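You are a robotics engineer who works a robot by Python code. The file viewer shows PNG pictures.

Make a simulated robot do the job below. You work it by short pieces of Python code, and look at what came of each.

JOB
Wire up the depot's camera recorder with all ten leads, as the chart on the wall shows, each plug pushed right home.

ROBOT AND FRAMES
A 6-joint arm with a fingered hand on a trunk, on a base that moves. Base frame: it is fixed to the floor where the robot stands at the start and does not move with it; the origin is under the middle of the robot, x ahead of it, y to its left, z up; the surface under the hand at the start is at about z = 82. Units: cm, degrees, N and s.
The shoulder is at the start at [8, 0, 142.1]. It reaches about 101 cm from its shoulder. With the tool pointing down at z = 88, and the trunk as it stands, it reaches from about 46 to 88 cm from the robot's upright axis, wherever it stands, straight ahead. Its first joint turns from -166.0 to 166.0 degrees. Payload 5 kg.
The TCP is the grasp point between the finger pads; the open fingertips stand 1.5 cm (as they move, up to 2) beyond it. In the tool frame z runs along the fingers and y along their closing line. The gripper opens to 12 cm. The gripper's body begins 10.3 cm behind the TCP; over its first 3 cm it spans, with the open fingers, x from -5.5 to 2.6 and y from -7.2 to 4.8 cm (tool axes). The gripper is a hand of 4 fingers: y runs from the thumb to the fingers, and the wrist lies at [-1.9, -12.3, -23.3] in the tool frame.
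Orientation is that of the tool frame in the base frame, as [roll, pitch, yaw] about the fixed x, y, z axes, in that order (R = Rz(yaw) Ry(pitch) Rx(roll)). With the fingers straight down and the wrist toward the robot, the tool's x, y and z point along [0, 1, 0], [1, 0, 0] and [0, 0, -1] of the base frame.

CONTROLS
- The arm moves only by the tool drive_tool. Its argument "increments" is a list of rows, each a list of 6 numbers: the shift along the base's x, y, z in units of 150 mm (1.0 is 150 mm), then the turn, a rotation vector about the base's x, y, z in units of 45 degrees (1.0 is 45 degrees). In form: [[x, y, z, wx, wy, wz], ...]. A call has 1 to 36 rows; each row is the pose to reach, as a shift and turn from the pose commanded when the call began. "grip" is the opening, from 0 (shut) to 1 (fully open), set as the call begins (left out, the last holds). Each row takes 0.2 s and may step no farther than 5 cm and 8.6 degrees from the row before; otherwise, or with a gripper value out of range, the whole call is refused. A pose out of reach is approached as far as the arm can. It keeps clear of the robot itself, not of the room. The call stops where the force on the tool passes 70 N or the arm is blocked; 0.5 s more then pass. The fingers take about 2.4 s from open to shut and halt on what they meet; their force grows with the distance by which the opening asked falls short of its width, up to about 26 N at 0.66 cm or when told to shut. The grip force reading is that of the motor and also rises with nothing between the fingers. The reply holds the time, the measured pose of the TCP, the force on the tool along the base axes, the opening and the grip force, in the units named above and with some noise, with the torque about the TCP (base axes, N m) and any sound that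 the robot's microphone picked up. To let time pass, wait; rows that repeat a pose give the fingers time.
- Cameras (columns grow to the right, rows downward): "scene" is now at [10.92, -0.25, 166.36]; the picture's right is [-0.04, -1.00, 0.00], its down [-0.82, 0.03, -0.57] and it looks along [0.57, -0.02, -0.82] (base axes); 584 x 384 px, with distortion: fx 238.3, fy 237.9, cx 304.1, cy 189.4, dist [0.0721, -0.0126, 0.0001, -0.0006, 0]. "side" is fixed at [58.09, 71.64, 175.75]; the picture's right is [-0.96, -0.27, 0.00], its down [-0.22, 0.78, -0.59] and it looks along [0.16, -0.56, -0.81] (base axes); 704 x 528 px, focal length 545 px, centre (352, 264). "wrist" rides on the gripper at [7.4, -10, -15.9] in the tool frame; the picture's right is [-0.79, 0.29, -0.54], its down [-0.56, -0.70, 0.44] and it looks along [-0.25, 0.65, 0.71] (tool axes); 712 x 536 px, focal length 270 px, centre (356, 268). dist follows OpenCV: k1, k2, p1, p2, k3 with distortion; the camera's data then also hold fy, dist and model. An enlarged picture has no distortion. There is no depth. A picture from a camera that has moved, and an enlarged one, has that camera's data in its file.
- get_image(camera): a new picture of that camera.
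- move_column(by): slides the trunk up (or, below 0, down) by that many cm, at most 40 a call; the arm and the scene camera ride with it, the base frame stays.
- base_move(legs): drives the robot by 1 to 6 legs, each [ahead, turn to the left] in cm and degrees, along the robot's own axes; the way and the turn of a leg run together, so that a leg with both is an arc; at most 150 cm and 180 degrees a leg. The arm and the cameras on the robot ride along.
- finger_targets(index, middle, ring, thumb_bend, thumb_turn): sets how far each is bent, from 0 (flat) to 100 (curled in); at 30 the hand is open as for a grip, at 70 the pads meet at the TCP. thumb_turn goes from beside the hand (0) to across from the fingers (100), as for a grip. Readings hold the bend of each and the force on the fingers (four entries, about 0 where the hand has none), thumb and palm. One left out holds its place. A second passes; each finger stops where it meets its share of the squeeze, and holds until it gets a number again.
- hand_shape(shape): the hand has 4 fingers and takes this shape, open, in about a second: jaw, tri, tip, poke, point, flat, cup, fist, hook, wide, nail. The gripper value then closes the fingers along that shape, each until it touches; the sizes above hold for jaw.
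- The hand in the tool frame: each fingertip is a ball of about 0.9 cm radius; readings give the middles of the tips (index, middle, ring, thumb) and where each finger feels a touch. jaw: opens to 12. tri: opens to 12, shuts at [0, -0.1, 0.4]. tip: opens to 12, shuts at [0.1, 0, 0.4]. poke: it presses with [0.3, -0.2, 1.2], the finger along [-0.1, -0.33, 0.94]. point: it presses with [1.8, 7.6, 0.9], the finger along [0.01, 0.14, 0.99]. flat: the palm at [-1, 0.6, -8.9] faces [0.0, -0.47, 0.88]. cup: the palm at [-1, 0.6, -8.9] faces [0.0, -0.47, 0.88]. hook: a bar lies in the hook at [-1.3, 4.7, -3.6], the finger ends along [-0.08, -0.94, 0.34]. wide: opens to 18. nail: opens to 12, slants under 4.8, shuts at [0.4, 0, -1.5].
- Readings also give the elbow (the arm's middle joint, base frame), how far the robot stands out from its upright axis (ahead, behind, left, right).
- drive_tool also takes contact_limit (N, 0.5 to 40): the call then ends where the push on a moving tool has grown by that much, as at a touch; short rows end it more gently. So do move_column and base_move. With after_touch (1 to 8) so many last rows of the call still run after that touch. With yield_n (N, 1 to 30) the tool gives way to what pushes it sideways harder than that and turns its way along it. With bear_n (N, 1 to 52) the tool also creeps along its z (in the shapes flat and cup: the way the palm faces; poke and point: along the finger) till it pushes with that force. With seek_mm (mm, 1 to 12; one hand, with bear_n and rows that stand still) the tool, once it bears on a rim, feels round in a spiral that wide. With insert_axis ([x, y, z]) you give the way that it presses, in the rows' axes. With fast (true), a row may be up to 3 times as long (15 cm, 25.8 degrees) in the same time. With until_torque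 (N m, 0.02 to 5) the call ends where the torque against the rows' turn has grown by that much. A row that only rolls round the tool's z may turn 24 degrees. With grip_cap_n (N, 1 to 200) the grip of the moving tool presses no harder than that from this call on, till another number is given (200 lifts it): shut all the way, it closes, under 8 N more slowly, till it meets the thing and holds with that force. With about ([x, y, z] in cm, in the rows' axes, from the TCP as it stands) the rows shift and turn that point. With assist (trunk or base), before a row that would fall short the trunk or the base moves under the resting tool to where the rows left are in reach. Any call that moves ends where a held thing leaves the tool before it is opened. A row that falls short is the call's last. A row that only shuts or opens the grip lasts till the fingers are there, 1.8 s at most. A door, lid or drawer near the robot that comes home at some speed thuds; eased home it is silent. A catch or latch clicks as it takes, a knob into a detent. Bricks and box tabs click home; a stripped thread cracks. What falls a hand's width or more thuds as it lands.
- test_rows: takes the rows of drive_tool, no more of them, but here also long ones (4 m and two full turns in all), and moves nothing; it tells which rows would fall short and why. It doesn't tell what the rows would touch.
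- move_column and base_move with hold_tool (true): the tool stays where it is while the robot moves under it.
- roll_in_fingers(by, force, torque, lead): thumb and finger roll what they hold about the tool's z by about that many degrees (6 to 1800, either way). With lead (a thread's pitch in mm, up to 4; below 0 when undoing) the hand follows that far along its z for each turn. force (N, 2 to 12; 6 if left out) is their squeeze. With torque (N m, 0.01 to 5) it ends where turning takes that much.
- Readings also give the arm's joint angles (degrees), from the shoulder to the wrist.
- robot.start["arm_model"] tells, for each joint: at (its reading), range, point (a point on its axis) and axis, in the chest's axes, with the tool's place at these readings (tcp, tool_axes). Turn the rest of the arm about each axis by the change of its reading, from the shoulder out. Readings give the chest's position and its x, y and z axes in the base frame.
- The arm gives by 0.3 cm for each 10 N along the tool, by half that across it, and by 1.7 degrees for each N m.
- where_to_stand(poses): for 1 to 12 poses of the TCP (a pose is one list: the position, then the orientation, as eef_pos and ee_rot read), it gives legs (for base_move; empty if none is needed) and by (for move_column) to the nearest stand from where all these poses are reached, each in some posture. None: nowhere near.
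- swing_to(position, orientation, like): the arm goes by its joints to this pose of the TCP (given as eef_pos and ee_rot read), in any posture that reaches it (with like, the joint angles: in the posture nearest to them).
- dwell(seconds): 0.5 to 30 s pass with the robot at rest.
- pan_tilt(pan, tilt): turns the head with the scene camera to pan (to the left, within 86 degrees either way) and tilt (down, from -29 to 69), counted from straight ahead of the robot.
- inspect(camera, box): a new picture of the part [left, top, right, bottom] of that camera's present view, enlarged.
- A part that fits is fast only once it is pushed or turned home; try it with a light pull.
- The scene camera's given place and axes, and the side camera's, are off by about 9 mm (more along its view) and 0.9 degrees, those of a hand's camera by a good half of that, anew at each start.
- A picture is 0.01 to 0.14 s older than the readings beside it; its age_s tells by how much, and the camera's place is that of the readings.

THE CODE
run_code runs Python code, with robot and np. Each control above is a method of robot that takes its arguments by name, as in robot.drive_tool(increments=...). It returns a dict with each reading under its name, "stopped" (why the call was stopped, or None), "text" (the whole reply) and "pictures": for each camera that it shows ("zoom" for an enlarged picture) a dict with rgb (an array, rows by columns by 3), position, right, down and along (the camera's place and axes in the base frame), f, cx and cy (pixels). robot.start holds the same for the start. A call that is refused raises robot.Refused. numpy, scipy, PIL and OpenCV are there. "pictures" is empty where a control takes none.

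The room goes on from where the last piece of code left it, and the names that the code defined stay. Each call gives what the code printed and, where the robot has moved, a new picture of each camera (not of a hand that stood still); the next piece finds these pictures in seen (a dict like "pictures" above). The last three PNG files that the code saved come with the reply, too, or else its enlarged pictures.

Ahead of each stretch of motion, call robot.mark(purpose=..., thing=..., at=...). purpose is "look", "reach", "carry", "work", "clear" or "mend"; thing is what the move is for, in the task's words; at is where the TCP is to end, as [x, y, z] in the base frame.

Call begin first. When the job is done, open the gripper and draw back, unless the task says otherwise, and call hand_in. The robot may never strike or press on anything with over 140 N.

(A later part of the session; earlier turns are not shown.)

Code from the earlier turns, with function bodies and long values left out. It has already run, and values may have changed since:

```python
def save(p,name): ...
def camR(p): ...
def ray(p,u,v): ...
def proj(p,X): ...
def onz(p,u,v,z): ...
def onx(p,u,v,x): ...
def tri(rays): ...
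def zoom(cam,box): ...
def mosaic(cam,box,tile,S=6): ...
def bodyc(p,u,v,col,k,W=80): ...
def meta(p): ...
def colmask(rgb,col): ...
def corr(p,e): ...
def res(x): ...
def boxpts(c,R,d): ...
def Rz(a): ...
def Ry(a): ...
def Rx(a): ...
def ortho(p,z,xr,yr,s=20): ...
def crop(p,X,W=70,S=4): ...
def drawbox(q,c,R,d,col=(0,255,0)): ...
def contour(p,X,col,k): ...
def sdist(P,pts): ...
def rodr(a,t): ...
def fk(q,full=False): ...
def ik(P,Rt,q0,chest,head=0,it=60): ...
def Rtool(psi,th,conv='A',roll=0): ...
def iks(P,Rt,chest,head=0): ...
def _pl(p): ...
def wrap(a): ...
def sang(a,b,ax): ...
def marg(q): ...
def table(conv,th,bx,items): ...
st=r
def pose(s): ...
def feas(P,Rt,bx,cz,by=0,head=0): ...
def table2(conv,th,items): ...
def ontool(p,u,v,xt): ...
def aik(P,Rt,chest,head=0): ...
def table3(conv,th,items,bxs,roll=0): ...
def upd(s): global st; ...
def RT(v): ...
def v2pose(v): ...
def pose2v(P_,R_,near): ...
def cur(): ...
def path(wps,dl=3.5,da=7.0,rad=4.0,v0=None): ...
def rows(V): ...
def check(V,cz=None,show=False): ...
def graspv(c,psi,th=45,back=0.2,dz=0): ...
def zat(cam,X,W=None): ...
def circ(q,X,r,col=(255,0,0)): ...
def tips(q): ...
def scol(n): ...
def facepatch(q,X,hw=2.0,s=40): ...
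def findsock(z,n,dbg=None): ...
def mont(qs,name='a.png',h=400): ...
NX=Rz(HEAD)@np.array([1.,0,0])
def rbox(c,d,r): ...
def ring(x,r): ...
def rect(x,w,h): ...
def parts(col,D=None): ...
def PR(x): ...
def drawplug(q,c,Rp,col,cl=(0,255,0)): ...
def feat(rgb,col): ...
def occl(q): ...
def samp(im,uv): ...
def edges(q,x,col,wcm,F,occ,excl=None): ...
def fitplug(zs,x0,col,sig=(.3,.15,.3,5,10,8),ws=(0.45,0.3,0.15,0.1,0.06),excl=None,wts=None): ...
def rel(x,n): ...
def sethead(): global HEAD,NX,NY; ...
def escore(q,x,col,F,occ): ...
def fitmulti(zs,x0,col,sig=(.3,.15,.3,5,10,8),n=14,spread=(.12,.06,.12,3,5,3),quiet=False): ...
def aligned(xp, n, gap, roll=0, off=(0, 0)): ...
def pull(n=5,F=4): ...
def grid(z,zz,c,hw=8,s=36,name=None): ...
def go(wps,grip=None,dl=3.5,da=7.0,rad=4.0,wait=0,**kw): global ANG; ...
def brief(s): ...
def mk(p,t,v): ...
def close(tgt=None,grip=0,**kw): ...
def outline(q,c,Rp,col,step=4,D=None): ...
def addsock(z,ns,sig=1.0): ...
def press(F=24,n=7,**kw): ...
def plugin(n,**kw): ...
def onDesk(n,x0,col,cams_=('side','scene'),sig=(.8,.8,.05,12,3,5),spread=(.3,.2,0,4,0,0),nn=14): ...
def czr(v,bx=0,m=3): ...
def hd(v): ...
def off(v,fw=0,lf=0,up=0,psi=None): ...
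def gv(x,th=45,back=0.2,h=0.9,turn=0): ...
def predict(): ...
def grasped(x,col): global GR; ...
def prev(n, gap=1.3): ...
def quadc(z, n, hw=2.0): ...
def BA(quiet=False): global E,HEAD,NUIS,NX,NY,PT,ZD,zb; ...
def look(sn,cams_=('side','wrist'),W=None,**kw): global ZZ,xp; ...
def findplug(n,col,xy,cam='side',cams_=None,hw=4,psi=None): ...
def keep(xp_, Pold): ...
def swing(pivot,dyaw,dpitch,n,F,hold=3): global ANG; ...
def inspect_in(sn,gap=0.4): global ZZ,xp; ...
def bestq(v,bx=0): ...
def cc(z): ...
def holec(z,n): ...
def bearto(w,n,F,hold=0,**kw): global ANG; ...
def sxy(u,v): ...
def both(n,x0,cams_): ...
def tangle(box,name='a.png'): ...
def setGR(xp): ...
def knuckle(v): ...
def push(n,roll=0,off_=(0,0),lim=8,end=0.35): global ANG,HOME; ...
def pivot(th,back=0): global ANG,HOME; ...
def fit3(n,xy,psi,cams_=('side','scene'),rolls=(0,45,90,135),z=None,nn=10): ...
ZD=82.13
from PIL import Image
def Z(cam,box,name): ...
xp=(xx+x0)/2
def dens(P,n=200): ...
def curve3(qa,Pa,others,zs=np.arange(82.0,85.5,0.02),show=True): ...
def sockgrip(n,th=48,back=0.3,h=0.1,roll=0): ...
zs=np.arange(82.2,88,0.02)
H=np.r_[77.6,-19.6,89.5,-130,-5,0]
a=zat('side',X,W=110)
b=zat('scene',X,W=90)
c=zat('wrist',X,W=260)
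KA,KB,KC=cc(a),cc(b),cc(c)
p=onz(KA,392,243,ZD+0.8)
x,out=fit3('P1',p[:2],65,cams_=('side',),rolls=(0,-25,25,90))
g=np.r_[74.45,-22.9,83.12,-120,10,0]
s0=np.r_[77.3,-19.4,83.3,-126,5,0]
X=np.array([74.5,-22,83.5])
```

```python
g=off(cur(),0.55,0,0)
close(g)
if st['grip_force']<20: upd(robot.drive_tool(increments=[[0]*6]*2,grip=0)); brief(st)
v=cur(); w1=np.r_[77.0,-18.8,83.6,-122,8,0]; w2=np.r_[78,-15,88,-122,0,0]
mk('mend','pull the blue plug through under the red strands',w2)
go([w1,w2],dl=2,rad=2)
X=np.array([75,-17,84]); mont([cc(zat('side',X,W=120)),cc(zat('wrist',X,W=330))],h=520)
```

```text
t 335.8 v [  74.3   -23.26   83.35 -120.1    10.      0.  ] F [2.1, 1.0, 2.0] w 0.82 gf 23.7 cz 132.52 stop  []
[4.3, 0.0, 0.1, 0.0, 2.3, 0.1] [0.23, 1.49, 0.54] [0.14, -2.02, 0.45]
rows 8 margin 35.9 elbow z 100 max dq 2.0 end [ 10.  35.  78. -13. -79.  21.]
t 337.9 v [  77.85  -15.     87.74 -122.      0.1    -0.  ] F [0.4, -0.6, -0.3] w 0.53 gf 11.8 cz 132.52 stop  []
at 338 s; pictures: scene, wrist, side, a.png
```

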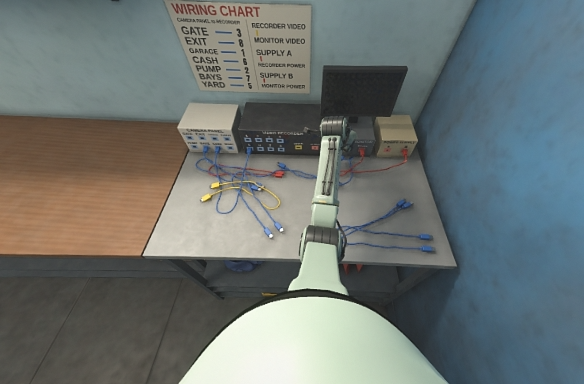

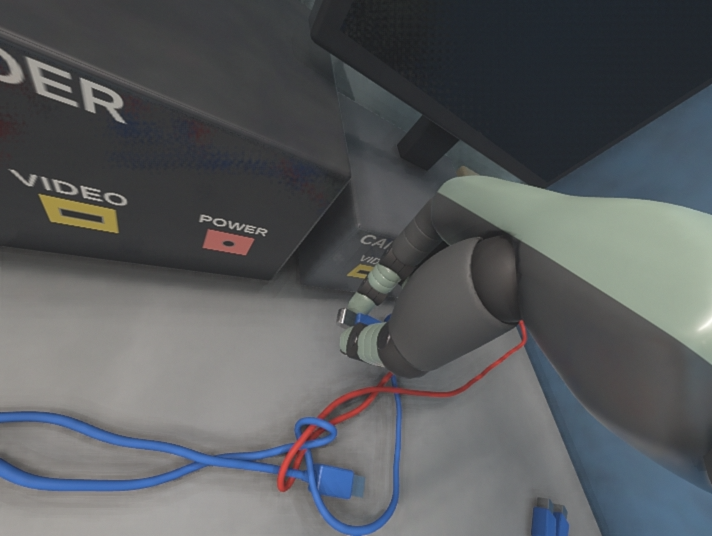

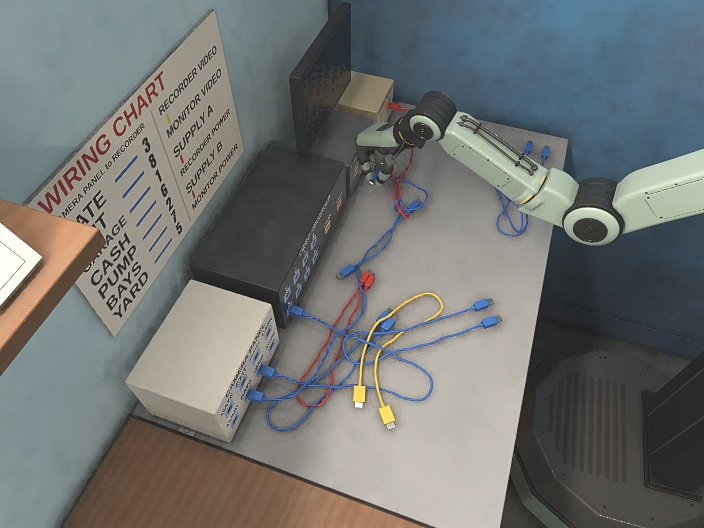

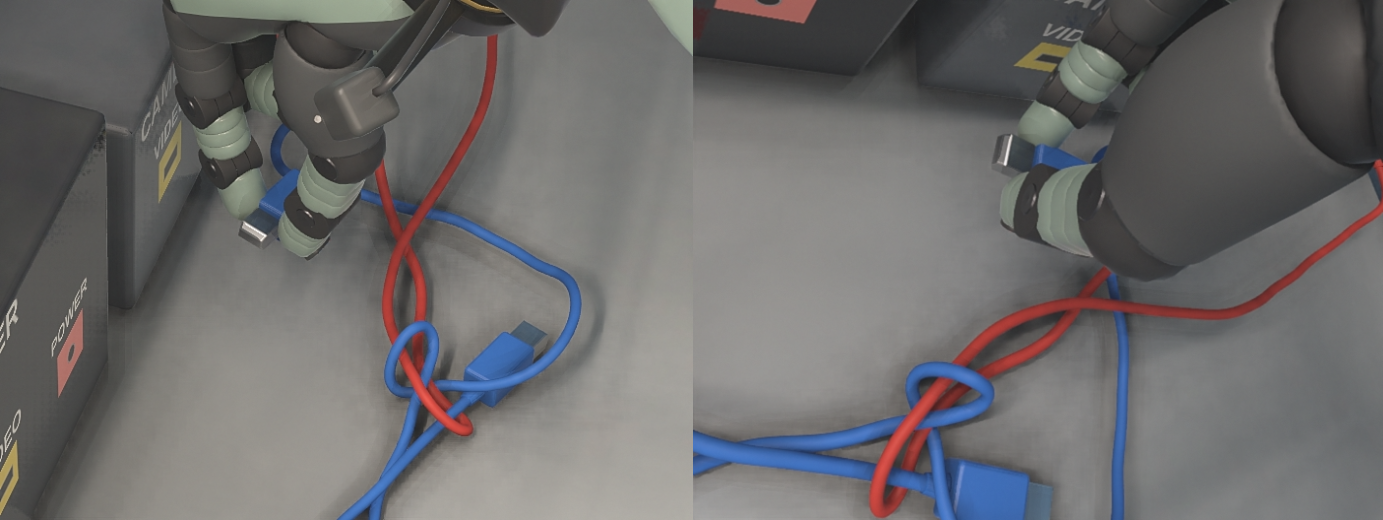

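```python
w=np.r_[78,-15,98,-122,-5,0]; mk('mend','draw the blue bight out from under the red strands',w)
go([w],dl=2,grip=0,wait=1); print(st['fingertips'],st['finger forces'])
X=np.array([73,-16,86]); mont([cc(zat('side',X,W=130)),cc(zat('wrist',X,W=300))],h=520)
```

```text
rows 9 margin 24.2 elbow z 101 max dq 2.0 end [ 12.  40.  87.  -8. -91.  19.]
t 339.9 v [  78.09  -15.07   98.05 -122.1    -4.9     0.  ] F [0.3, 0.1, -0.1] w 0.54 gf 11.9 cz 132.52 stop  []
[[0.24, 1.28, 0.59], [-1.11, -0.23, -7.01], [-3.26, -0.54, -7.87], [-0.18, -1.57, 0.29]] [11.9, 0.0, 0.0, 0.0, 12.1, 0.0]
at 340 s; pictures: scene, wrist, side, a.png
```

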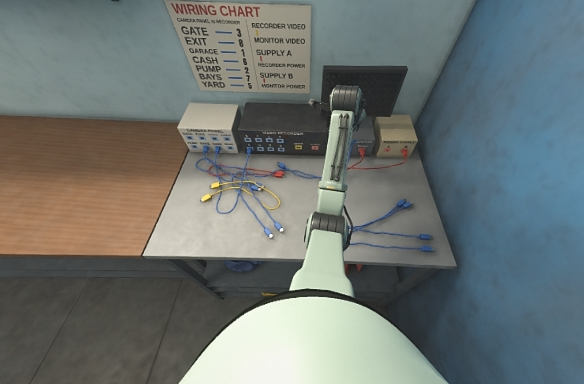

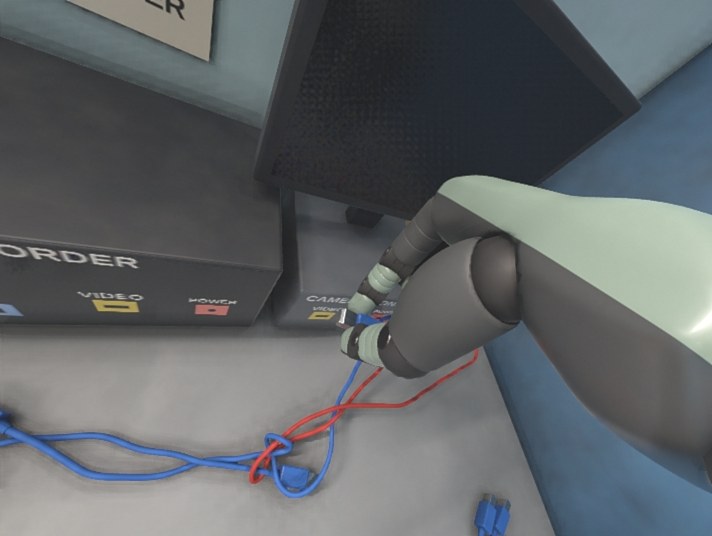

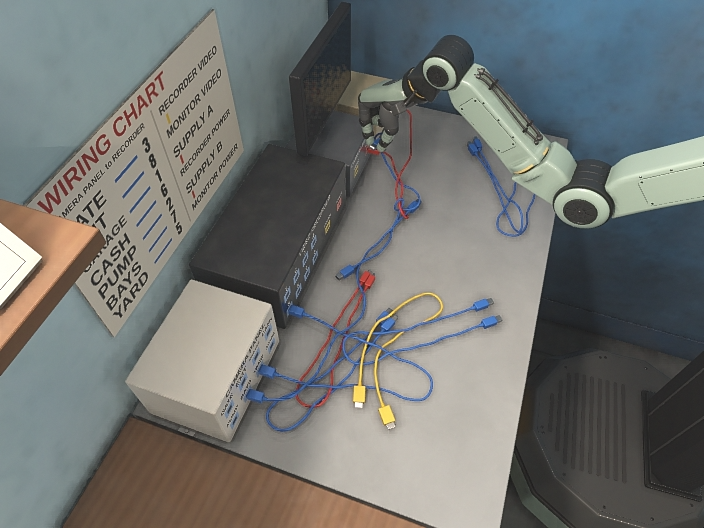

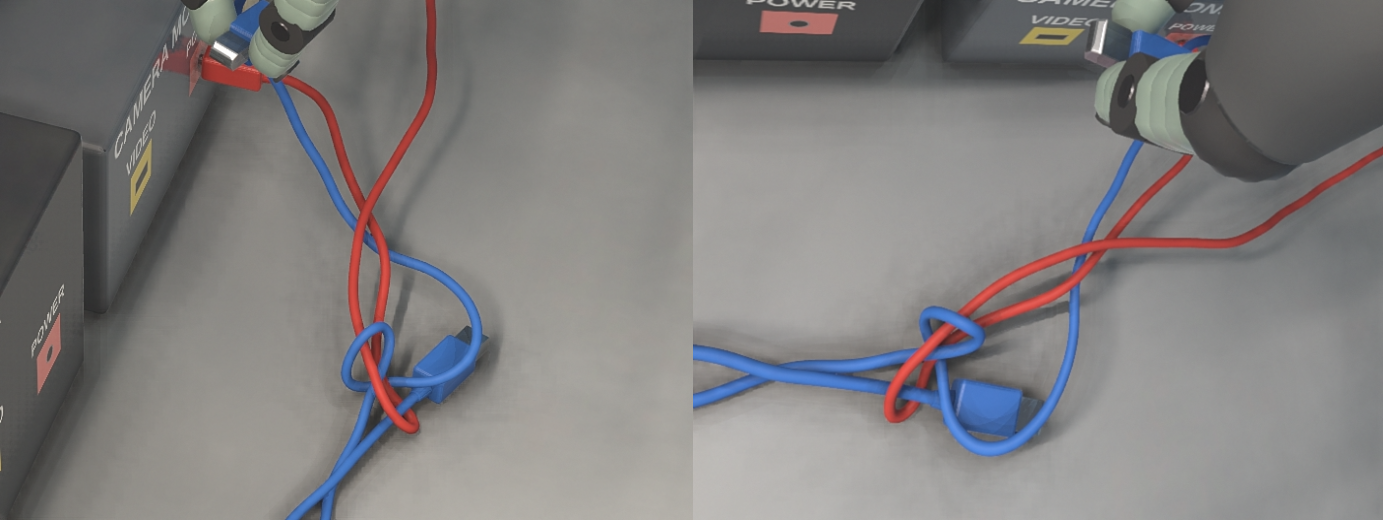

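```python
mk('mend','draw the blue bight out from under the red strands',cur()+[3,3,15,0,0,0])
upd(robot.move_column(by=8)); brief(st)
go([cur()+[3,2,7,0,0,0]],dl=1.5,contact_limit=3)
X=np.array([74,-15,87]); mont([cc(zat('side',X,W=130)),cc(zat('wrist',X,W=200))],h=520)
```

```text
t 341.8 v [  78.02  -15.17  105.94 -122.1    -5.     -0.  ] F [0.2, 0.3, -0.1] w 0.54 gf 11.6 cz 140.47 stop  []
rows 8 margin 19.6 elbow z 112 max dq 1.0 end [  9.  49.  83. -10. -95.  20.]
t 345.5 v [  81.1   -13.21  113.1  -122.1    -5.     -0.  ] F [-1.1, -0.6, -0.3] w 0.53 gf 11.6 cz 140.47 stop  []
at 346 s; pictures: scene, wrist, side, a.png
```

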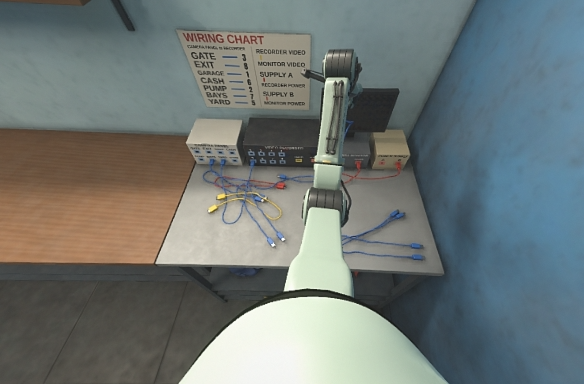

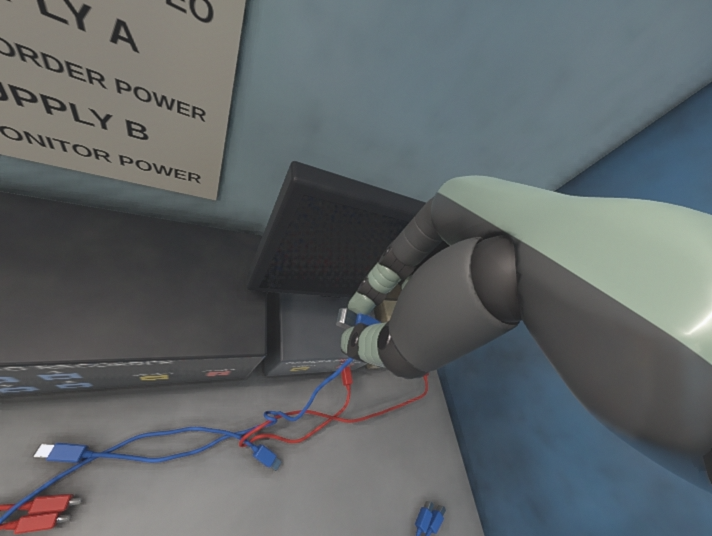

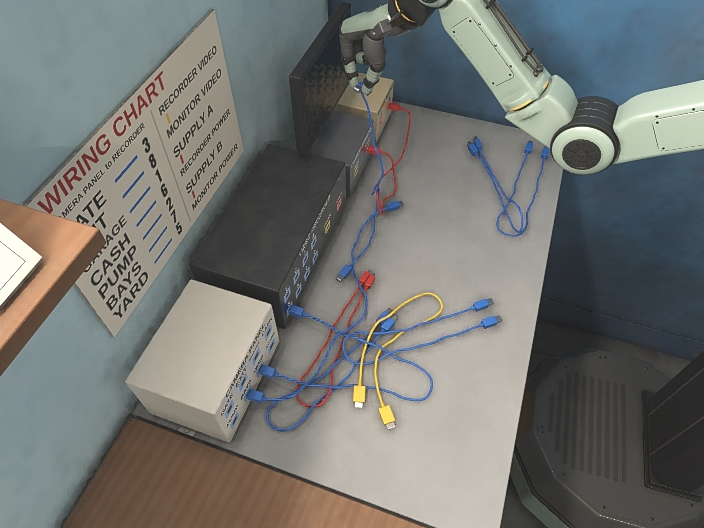

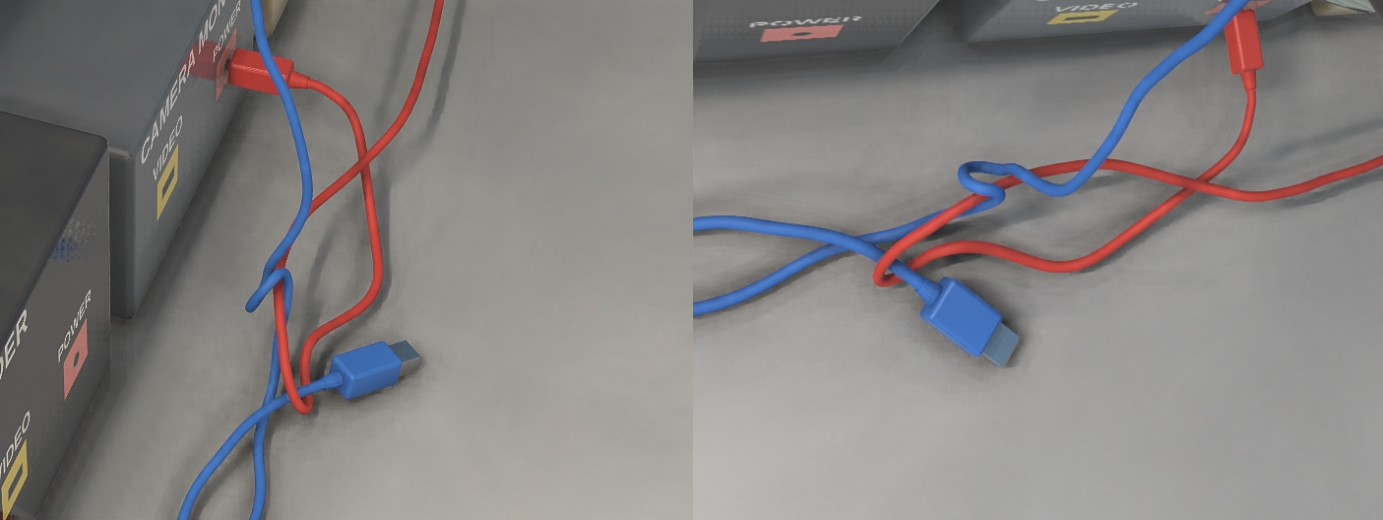

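```python
W=[np.r_[71,-20,108,-145,-15,0],np.r_[63,-30,94,-172,-30,0],np.r_[66.5,-33,84.3,-178,-33,0]]
for w in W+[np.r_[78.5,-32.5,83.1,-178,-33,0],np.r_[77,-32.5,83.1,0,45,0],np.r_[77,-32.5,83.1,-25,45,0]]: print(czr(w))
mk('mend','pass the blue plug under the red strand',W[-1])
go(W,dl=2.8,rad=6)
X=np.array([71,-26,84]); a=zat('side',X,W=180); b=zat('scene',X,W=130); c=zat('wrist',X,W=420); KA,KB,KC=cc(a),cc(b),cc(c)
for z,n in zip((KA,KB,KC),'123'): Image.fromarray(np.asarray(z['rgb']).astype(np.uint8)).save(f'/tmp/z{n}.png')
```

```text
(130, 156)
(131, 156)
(131, 156)
(125, 148)
(112, 128)
(122, 143)
rows 18 margin 16.6 elbow z 102 max dq 5.0 end [ 26.  15.  83. -23. -56.  79.]
t 350.0 v [  66.32  -33.02   84.19 -177.81  -33.      0.17] F [0.7, 0.7, 0.7] w 0.49 gf 18.5 cz 140.47 stop  []
at 351 s; pictures: scene, wrist, side, z1.png, z2.png, z3.png
```

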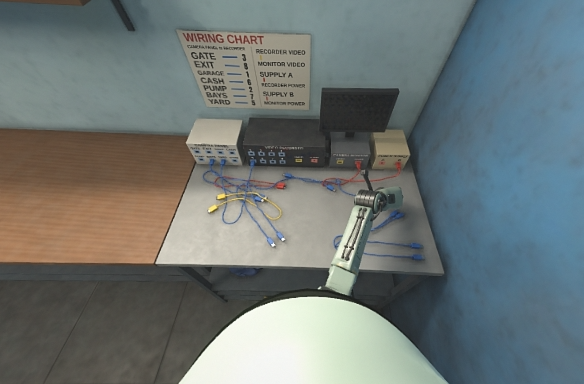

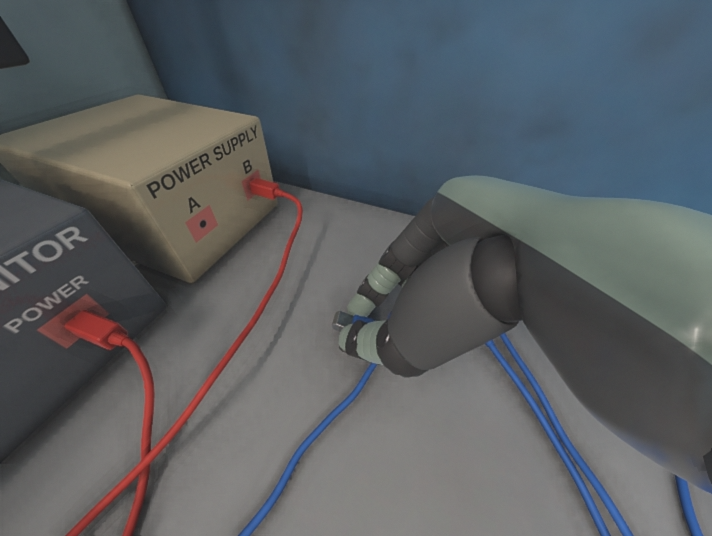

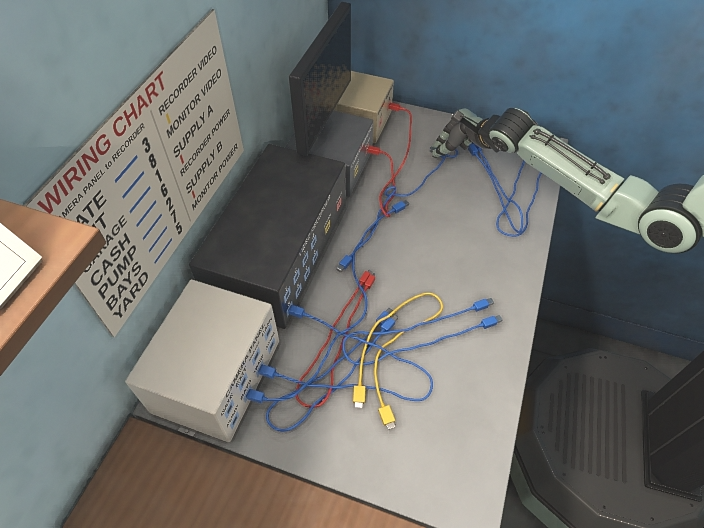

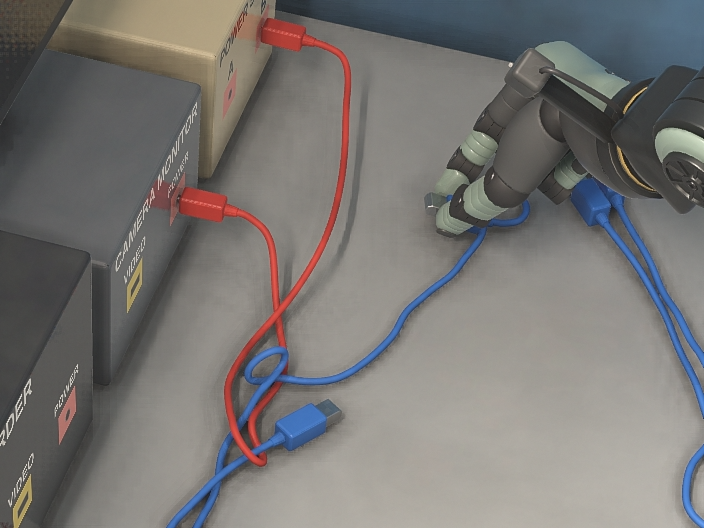

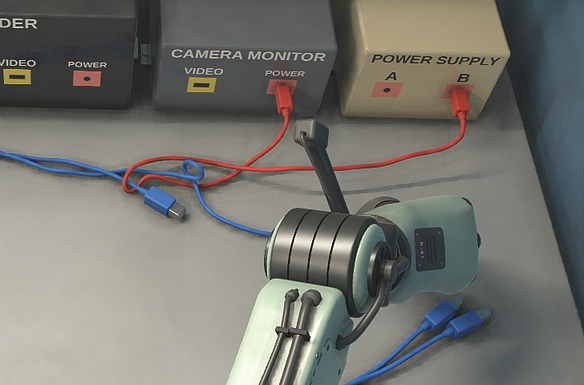

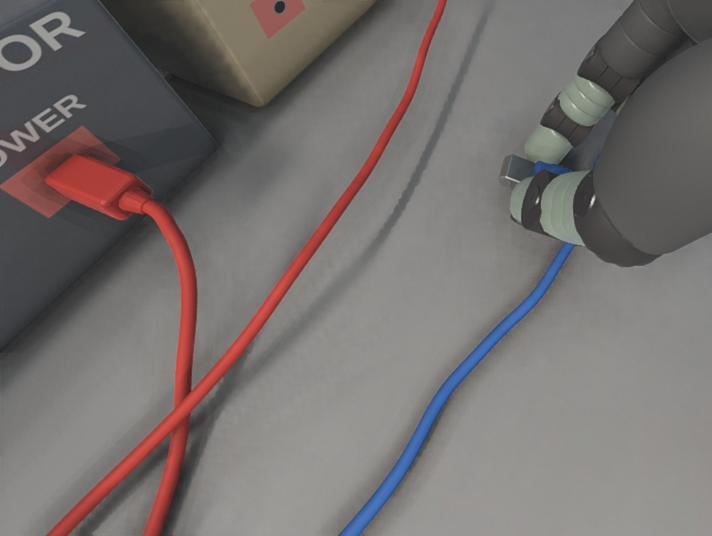

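```python
U3=curve3(KA,[(346,80),(344,150),(337,205),(322,250),(295,292),(262,330),(232,380)],[(KB,[(462,130),(450,148),(410,155),(370,167),(320,170),(260,166),(200,158),(150,160),(127,178)])],zs=zs)
print(predict(), st['fingertips'])
```

```text
(346, 80) [ 74.86 -41.29  85.3 ] h 3.17 err 0.02
(344, 150) [ 73.58 -34.87  85.  ] h 2.87 err 0.01
(337, 205) [ 72.95 -30.02  84.72] h 2.59 err 0.01
(322, 250) [ 72.86 -25.12  85.36] h 3.23 err 0.02
(295, 292) [ 73.69 -21.48  85.02] h 2.89 err 0.01
(262, 330) [ 75.01 -18.72  84.12] h 1.99 err 0.00
(232, 380) [ 75.79 -14.47  83.88] h 1.75 err 0.01
[  66.237  -32.845   83.701 -132.172  -79.95    30.21 ] [[0.27, 0.99, 0.48], [-1.11, -0.23, -7.01], [-3.43, -0.43, -7.77], [-0.41, -1.39, 0.29]]
at 351 s; pictures: none, as the robot has not moved
```

```python
W=[np.r_[69.5,-33,83.25,-180,-33,0],np.r_[78.3,-32.5,83.25,-180,-33,0]]
mk('mend','pass the blue plug under the red strand',W[-1])
go(W,dl=1.5,rad=1,contact_limit=6)
upd(robot.drive_tool(increments=[[0]*6],grip=0.26)); brief(st); print(st['fingertips'])
X=np.array([75,-31,84]); mont([cc(zat('side',X,W=110)),cc(zat('wrist',X,W=200))],h=460)
```

```text
rows 11 margin 50.1 elbow z 102 max dq 4.0 end [ 20.  33.  52. -34. -48.  96.]
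t 356.7 v [  78.21  -32.41   83.54 -179.93  -32.9    -0.42] F [-0.4, -0.3, 5.0] w 0.2 gf 25.7 cz 140.67 stop stopped in row 11: the force on the tool changed by as much as was asked; the commanded pose now lies on the r []
t 358.9 v [  78.2   -32.42   83.54 -179.94  -33.     -0.25] F [0.0, 0.2, 0.6] w 3.42 gf 24.9 cz 140.62 stop  ['mean force: [-0.35, -0.06, 0.08]']
[[0.1, 2.45, 0.42], [-1.04, -0.43, -5.73], [-3.25, -0.81, -6.58], [0.08, -2.02, 0.26]]
at 359 s; pictures: scene, wrist, side, a.png
```

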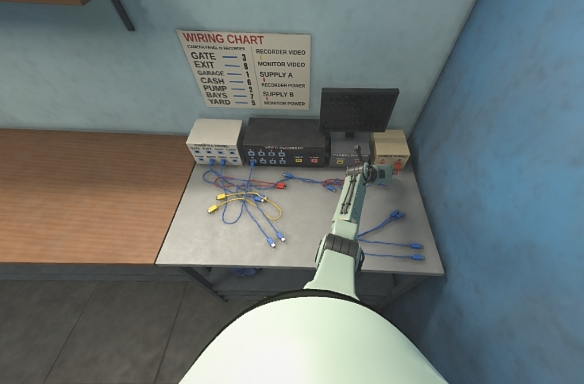

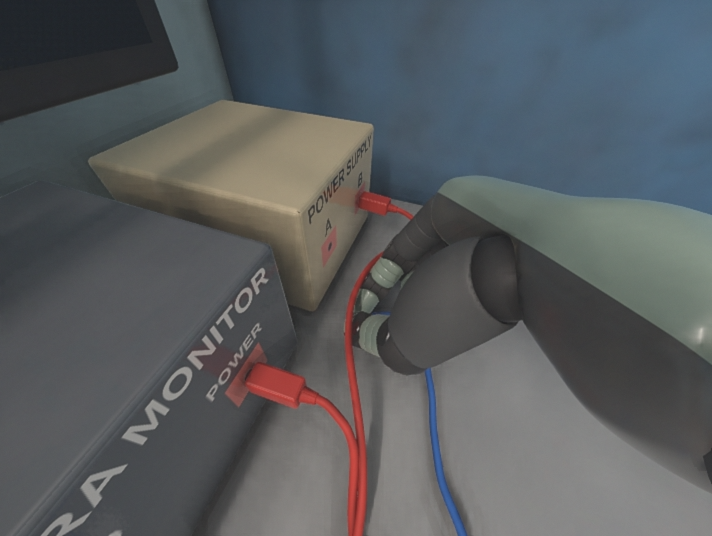

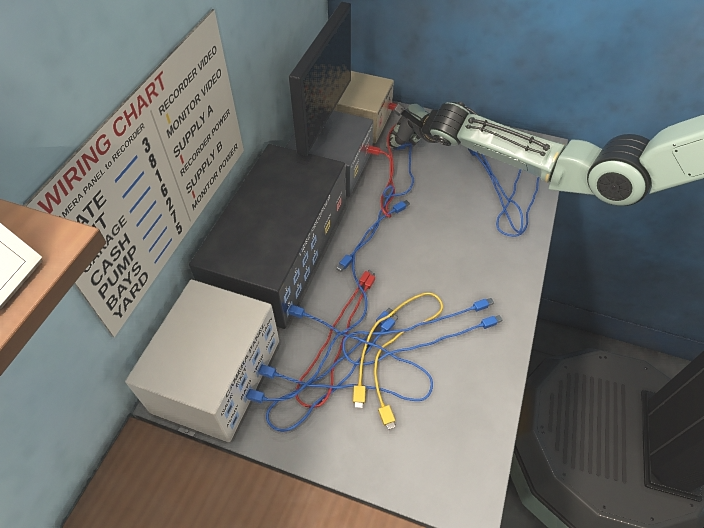

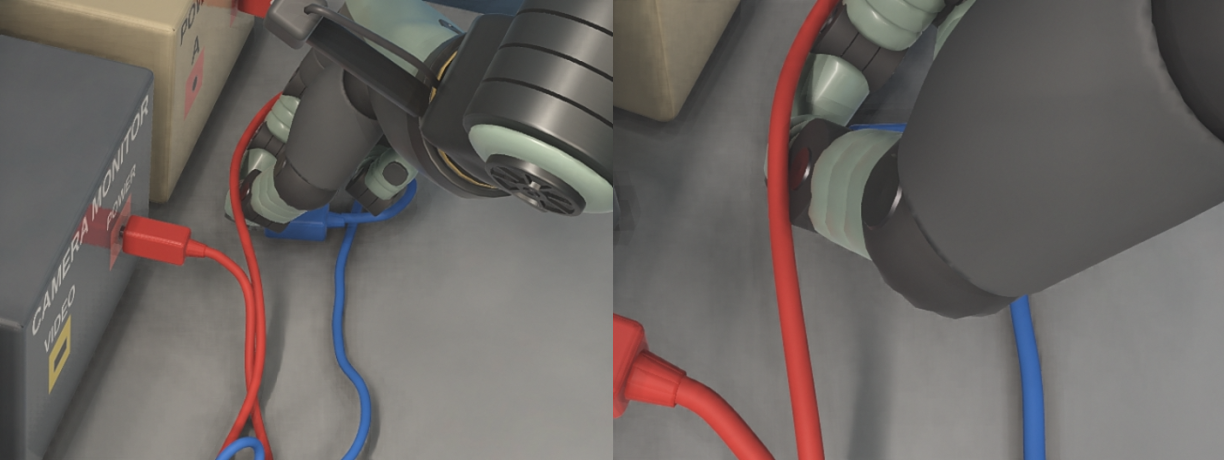

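```python
v=cur(); w1=v+[-1,0,1.3,0,0,0]; w2=v+[-6,0,2.2,0,0,0]; w3=np.r_[68,-31,92,-150,-20,0]
mk('mend','back out from under the red strand',w3)
go([w1,w2,w3],grip=0.22,dl=2,rad=2); print(st['fingertips'])
X=np.array([74,-29,84]); a=zat('side',X,W=130); b=zat('scene',X,W=100); c=zat('wrist',X,W=330); KA,KB,KC=cc(a),cc(b),cc(c)
for z,n in zip((KA,KB,KC),'123'): Image.fromarray(np.asarray(z['rgb']).astype(np.uint8)).save(f'/tmp/z{n}.png')
```

```text
rows 10 margin 43.9 elbow z 104 max dq 10.0 end [ 29.  22.  90.  -4. -71.  37.]
t 362.2 v [  67.89  -30.99   91.81 -150.    -19.7     0.  ] F [-0.5, 0.8, 0.5] w 2.7 gf 0.1 cz 140.62 stop  []
[[0.13, 2.21, 0.56], [-1.22, -0.53, -5.52], [-3.4, -0.73, -6.56], [0.04, -2.4, 0.28]]
at 362 s; pictures: scene, wrist, side, z1.png, z2.png, z3.png
```

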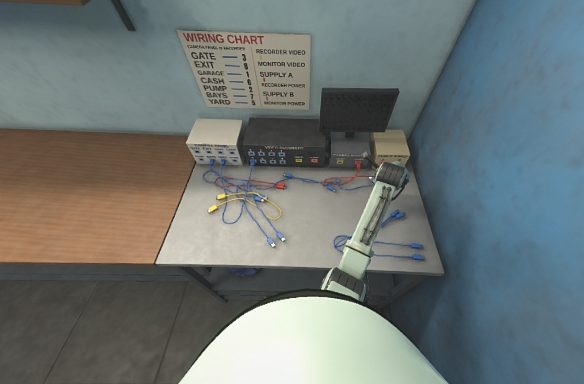

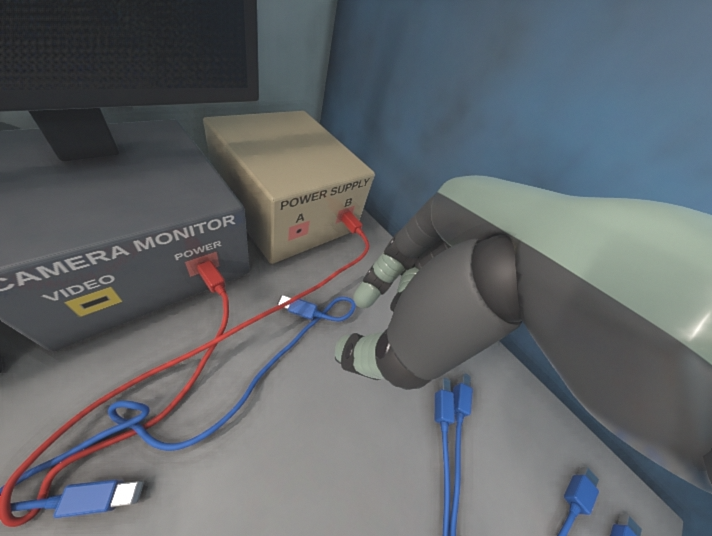

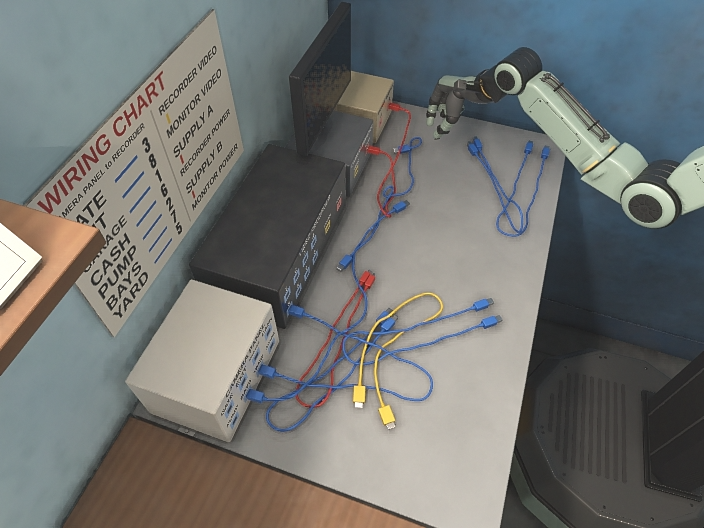

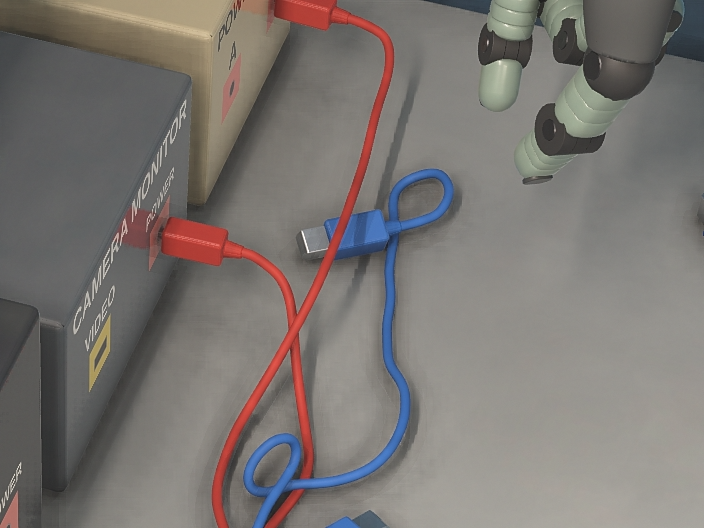

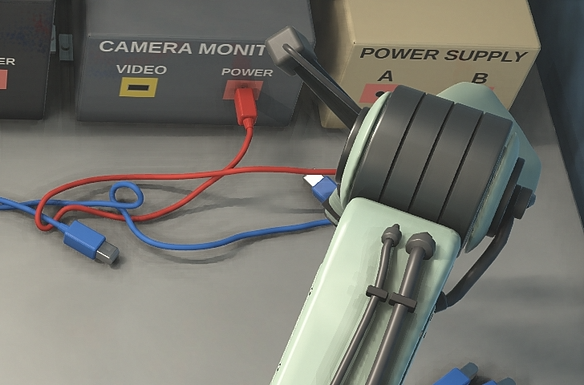

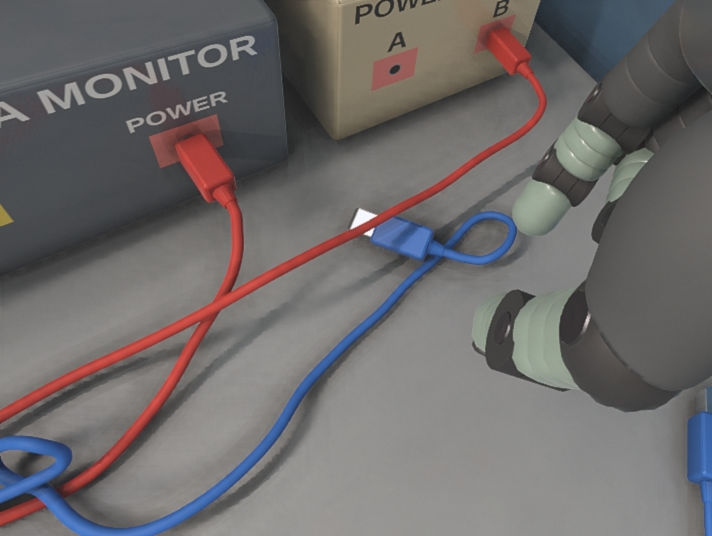

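```python
p=onz(KA,355,235,ZD+0.8); print(p)
x,out=fit3('P1',p[:2],28,cams_=('side','wrist'),rolls=(0,45,90,135)); mont(out,h=400)
U3=curve3(KA,[(385,80),(370,145),(350,205),(330,258),(300,320),(262,385)],[(KB,[(345,172),(320,171),(280,171),(240,172),(200,174),(150,175),(100,178),(60,190)])],zs=zs)
```

```text
[ 74.443 -32.165  82.93 ]
P1 0 [ 74.51 -32.25  82.85  33.05   0.53 -23.43] 229.0
P1 45 [ 74.14 -32.19  83.32  35.35   6.51  46.11] 164.0
P1 90 [ 74.5  -32.28  82.81  32.52   0.68  77.72] 198.0
P1 135 [ 74.1  -32.37  82.96  33.19   0.98 156.38] 167.0
(385, 80) [ 74.54 -37.08  87.98] h 5.85 err 6.10
(370, 145) [ 74.23 -32.5   87.98] h 5.85 err 1.47
(350, 205) [ 74.59 -30.73  85.9 ] h 3.77 err 0.01
(330, 258) [ 74.67 -27.05  85.92] h 3.79 err 0.01
(300, 320) [ 75.17 -23.56  85.24] h 3.11 err 0.01
(262, 385) [ 76.06 -20.47  83.98] h 1.85 err 0.01
at 362 s; pictures: a.png
```

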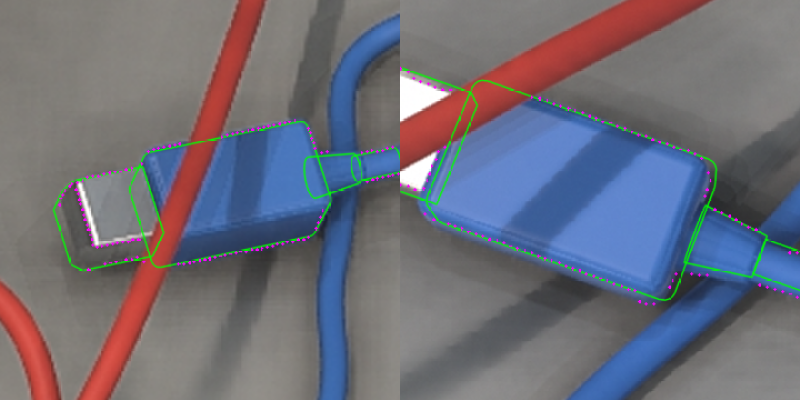

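```python
g=gv(x,th=-22,back=0.25,h=1.0); s0=np.r_[77.6,-30.3,83.6,g[3]-6,-18,0]
mk('mend','take the blue plug from the far side of the red strand',g)
go([s0+[0,0,6.5,0,0,0],s0+[0,0,2.5,0,0,0]],grip=0.21,rad=3)
go([s0,g],dl=1.5,rad=1,contact_limit=7)
X=np.array([74.5,-31,83.5]); mont([cc(zat('side',X,W=90)),cc(zat('wrist',X,W=200))],h=480); print(st['fingertips'])
```

```text
rows 6 margin 44.8 elbow z 105 max dq 9.0 end [ 23.  35.  60. -14. -56.  50.]
t 363.9 v [  77.69  -30.28   86.05 -153.    -18.5     0.28] F [-0.9, 0.1, -0.3] w 2.56 gf 0.0 cz 140.62 stop  []
rows 7 margin 54.4 elbow z 107 max dq 4.0 end [ 29.  30.  62.  -1. -50.  36.]
t 366.9 v [  74.25  -32.34   83.22 -147.09  -21.7    -0.28] F [-0.1, 0.5, 0.4] w 2.57 gf 0.1 cz 140.62 stop  []
[[0.13, 2.21, 0.56], [-1.22, -0.53, -5.52], [-3.4, -0.73, -6.56], [-0.04, -2.22, 0.3]]
at 367 s; pictures: scene, wrist, side, a.png
```

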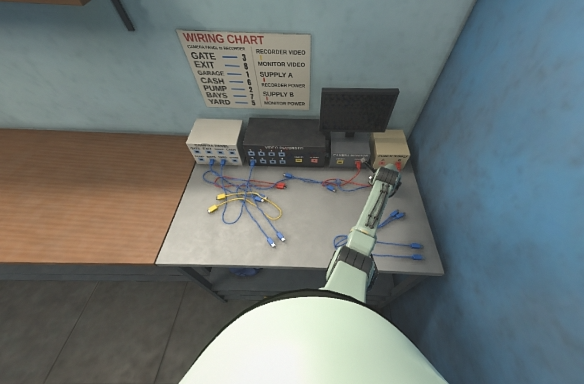

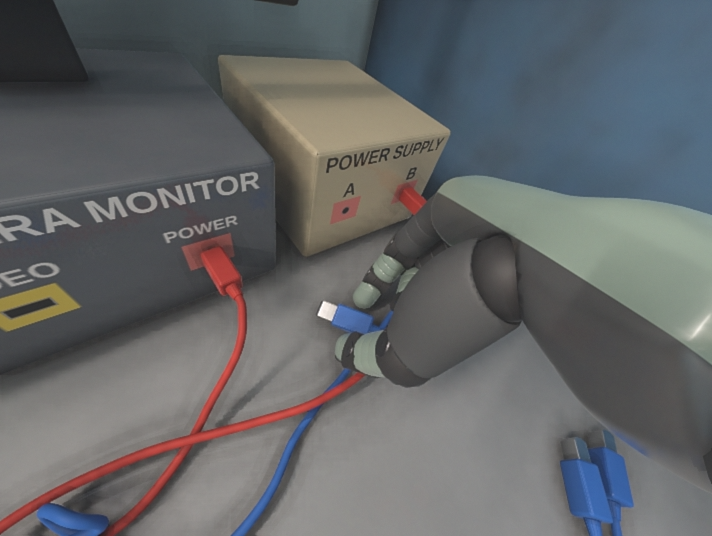

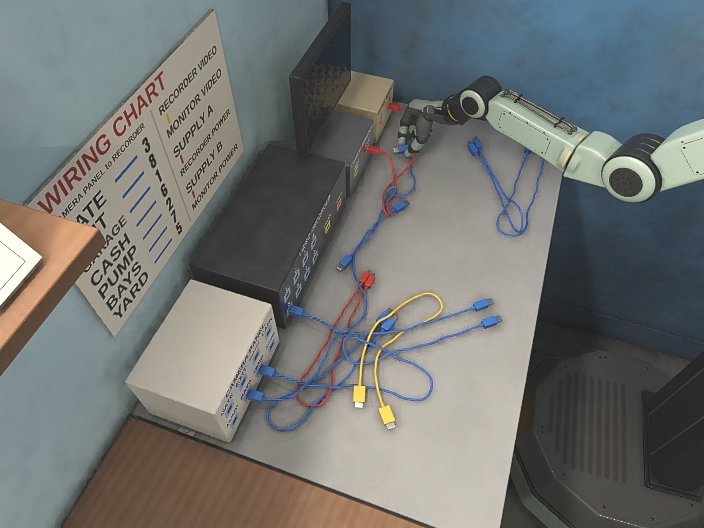

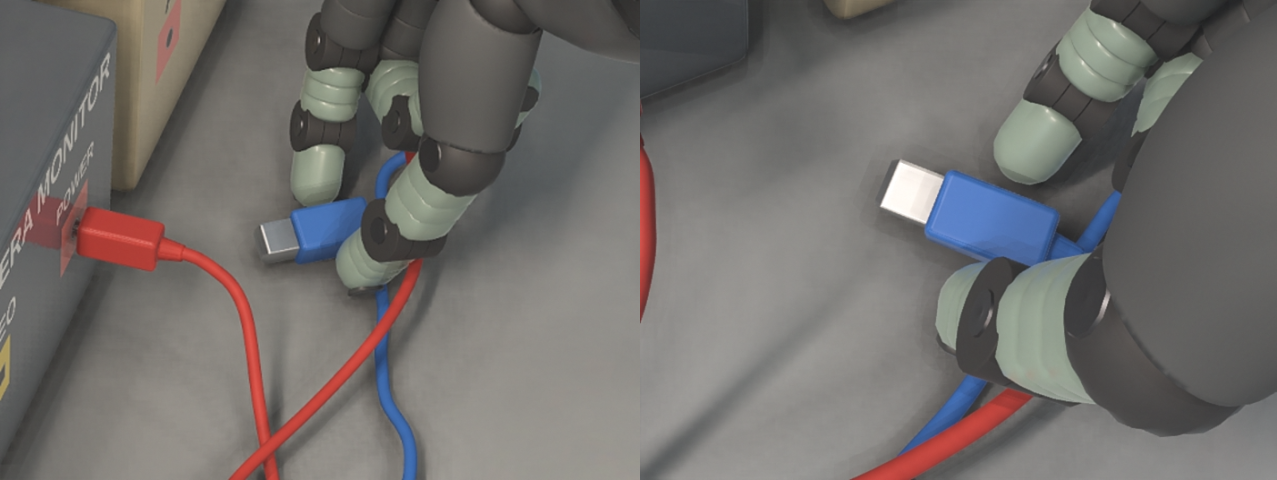

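```python
close(cur()+[0,0,-0.1,0,0,0])
if st['grip_force']<20: upd(robot.drive_tool(increments=[[0]*6]*2,grip=0)); brief(st)
grasped(x,'b')
W=[np.r_[77.5,-30.8,84.5,-147,-22,0],np.r_[78.3,-30,94,-140,-22,0],np.r_[80,-18,103,-125,-22,0],np.r_[80,-4,107,-120,-22,0]]
mk('mend','draw the blue lead out from under the red strand',W[-1])
go(W,dl=2.2,rad=3)
X=np.array([75,-18,86]); mont([cc(zat('side',X,W=170)),cc(zat('wrist',X,W=330))],h=540)
```

```text
t 367.8 v [  74.22  -32.37   83.23 -147.15  -21.7    -0.37] F [-1.0, 0.6, 3.8] w 1.13 gf 23.1 cz 140.62 stop  []
[1.7, 0.0, 0.1, 0.1, 5.0, 0.0] [0.22, 1.62, 0.65] [0.08, -1.82, 0.33]
{'th': np.float64(-21.700479681255036), 'a': array([0.929, 0.   , 0.37 ]), 'back': 0.3066294699300984, 'h': np.float64(0.44778280485626), 'col': 'b'} [ 74.47  -32.026  82.776  36.955   0.32    4.443]
rows 22 margin 28.9 elbow z 108 max dq 3.0 end [  7.  37.  92.   2. -86.  31.]
t 372.7 v [  80.13   -3.85  106.72 -119.75  -21.9     0.37] F [0.3, -0.5, 0.6] w 0.97 gf 12.2 cz 140.62 stop  []
at 373 s; pictures: scene, wrist, side, a.png
```

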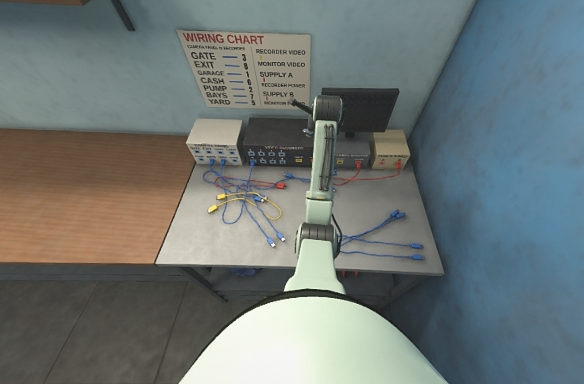

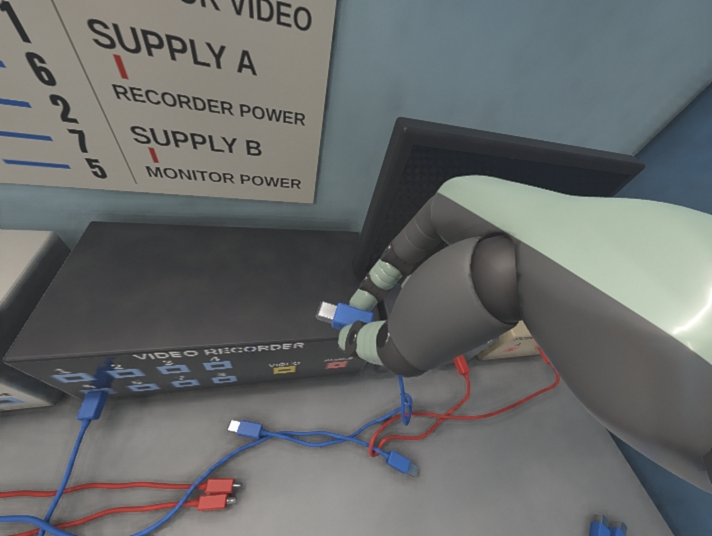

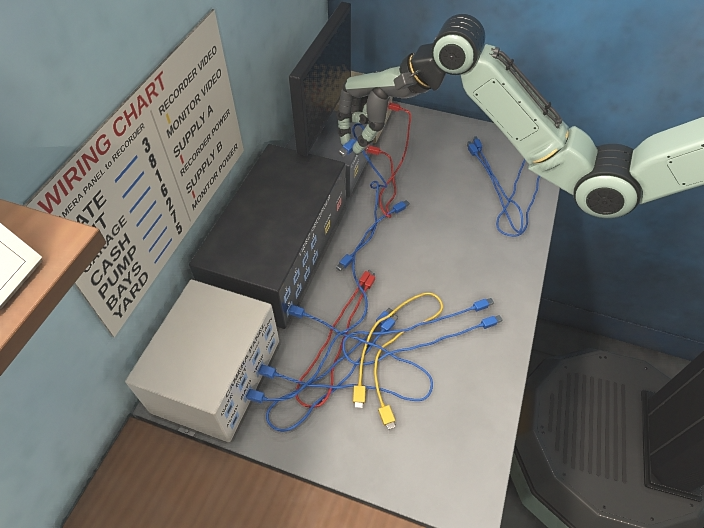

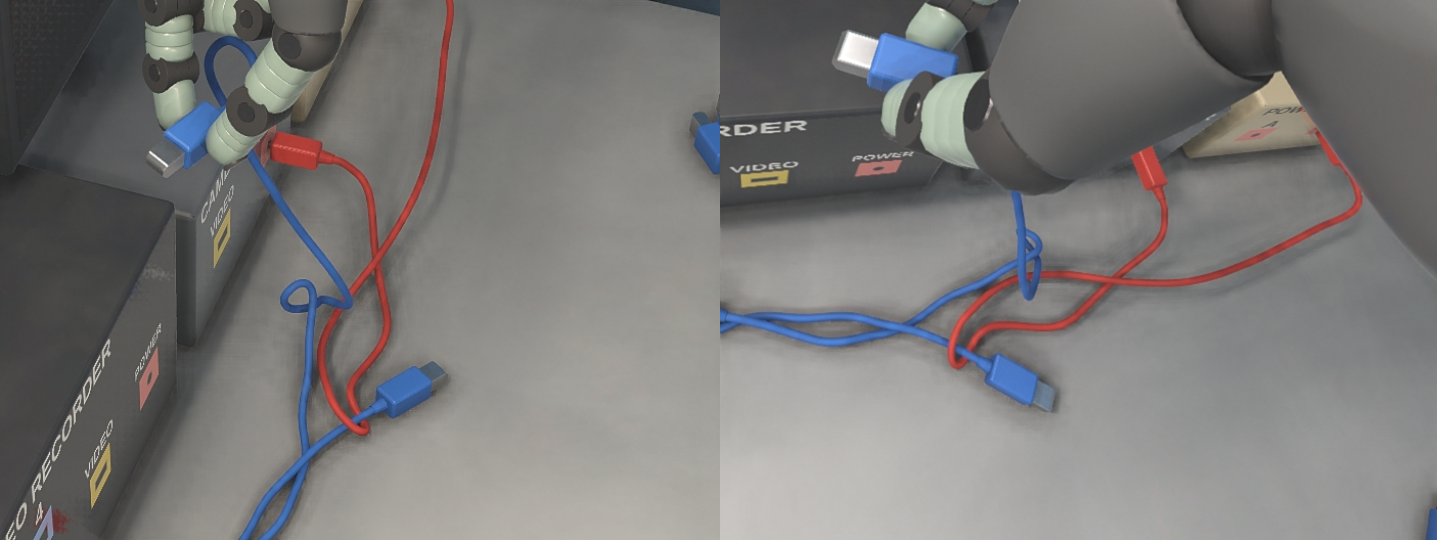

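```python
look('6'); setGR(xp); v=prev('6',1.0); print(v,czr(v)); w=v.copy(); w[:3]+=2.4*NX; print(czr(w),czr(prev('8',-1.4)))
```

```text
plug [ 80.21  -3.96 106.4   64.16  -2.35  -7.04] sd [0.01 0.01 0.02 0.38 0.47 1.02] [65, 133] scores [193, 190, 189, 189, 182]
6 tip rel [ -2.34 -18.4   20.71] body front rel [ -2.86 -19.67  20.77] ang [67.8 -2.4 -7. ]
vs predicted [-0.37 -0.15  0.08] [-1.2 -2.7 -8.1]
in hand [-0.04 -0.1  -0.38] theta_eff 24.2
[  81.2     16.967   85.912 -188.857  -24.319    1.241] (110, 130)
(106, 123) (109, 135)
at 373 s; pictures: a.png
```

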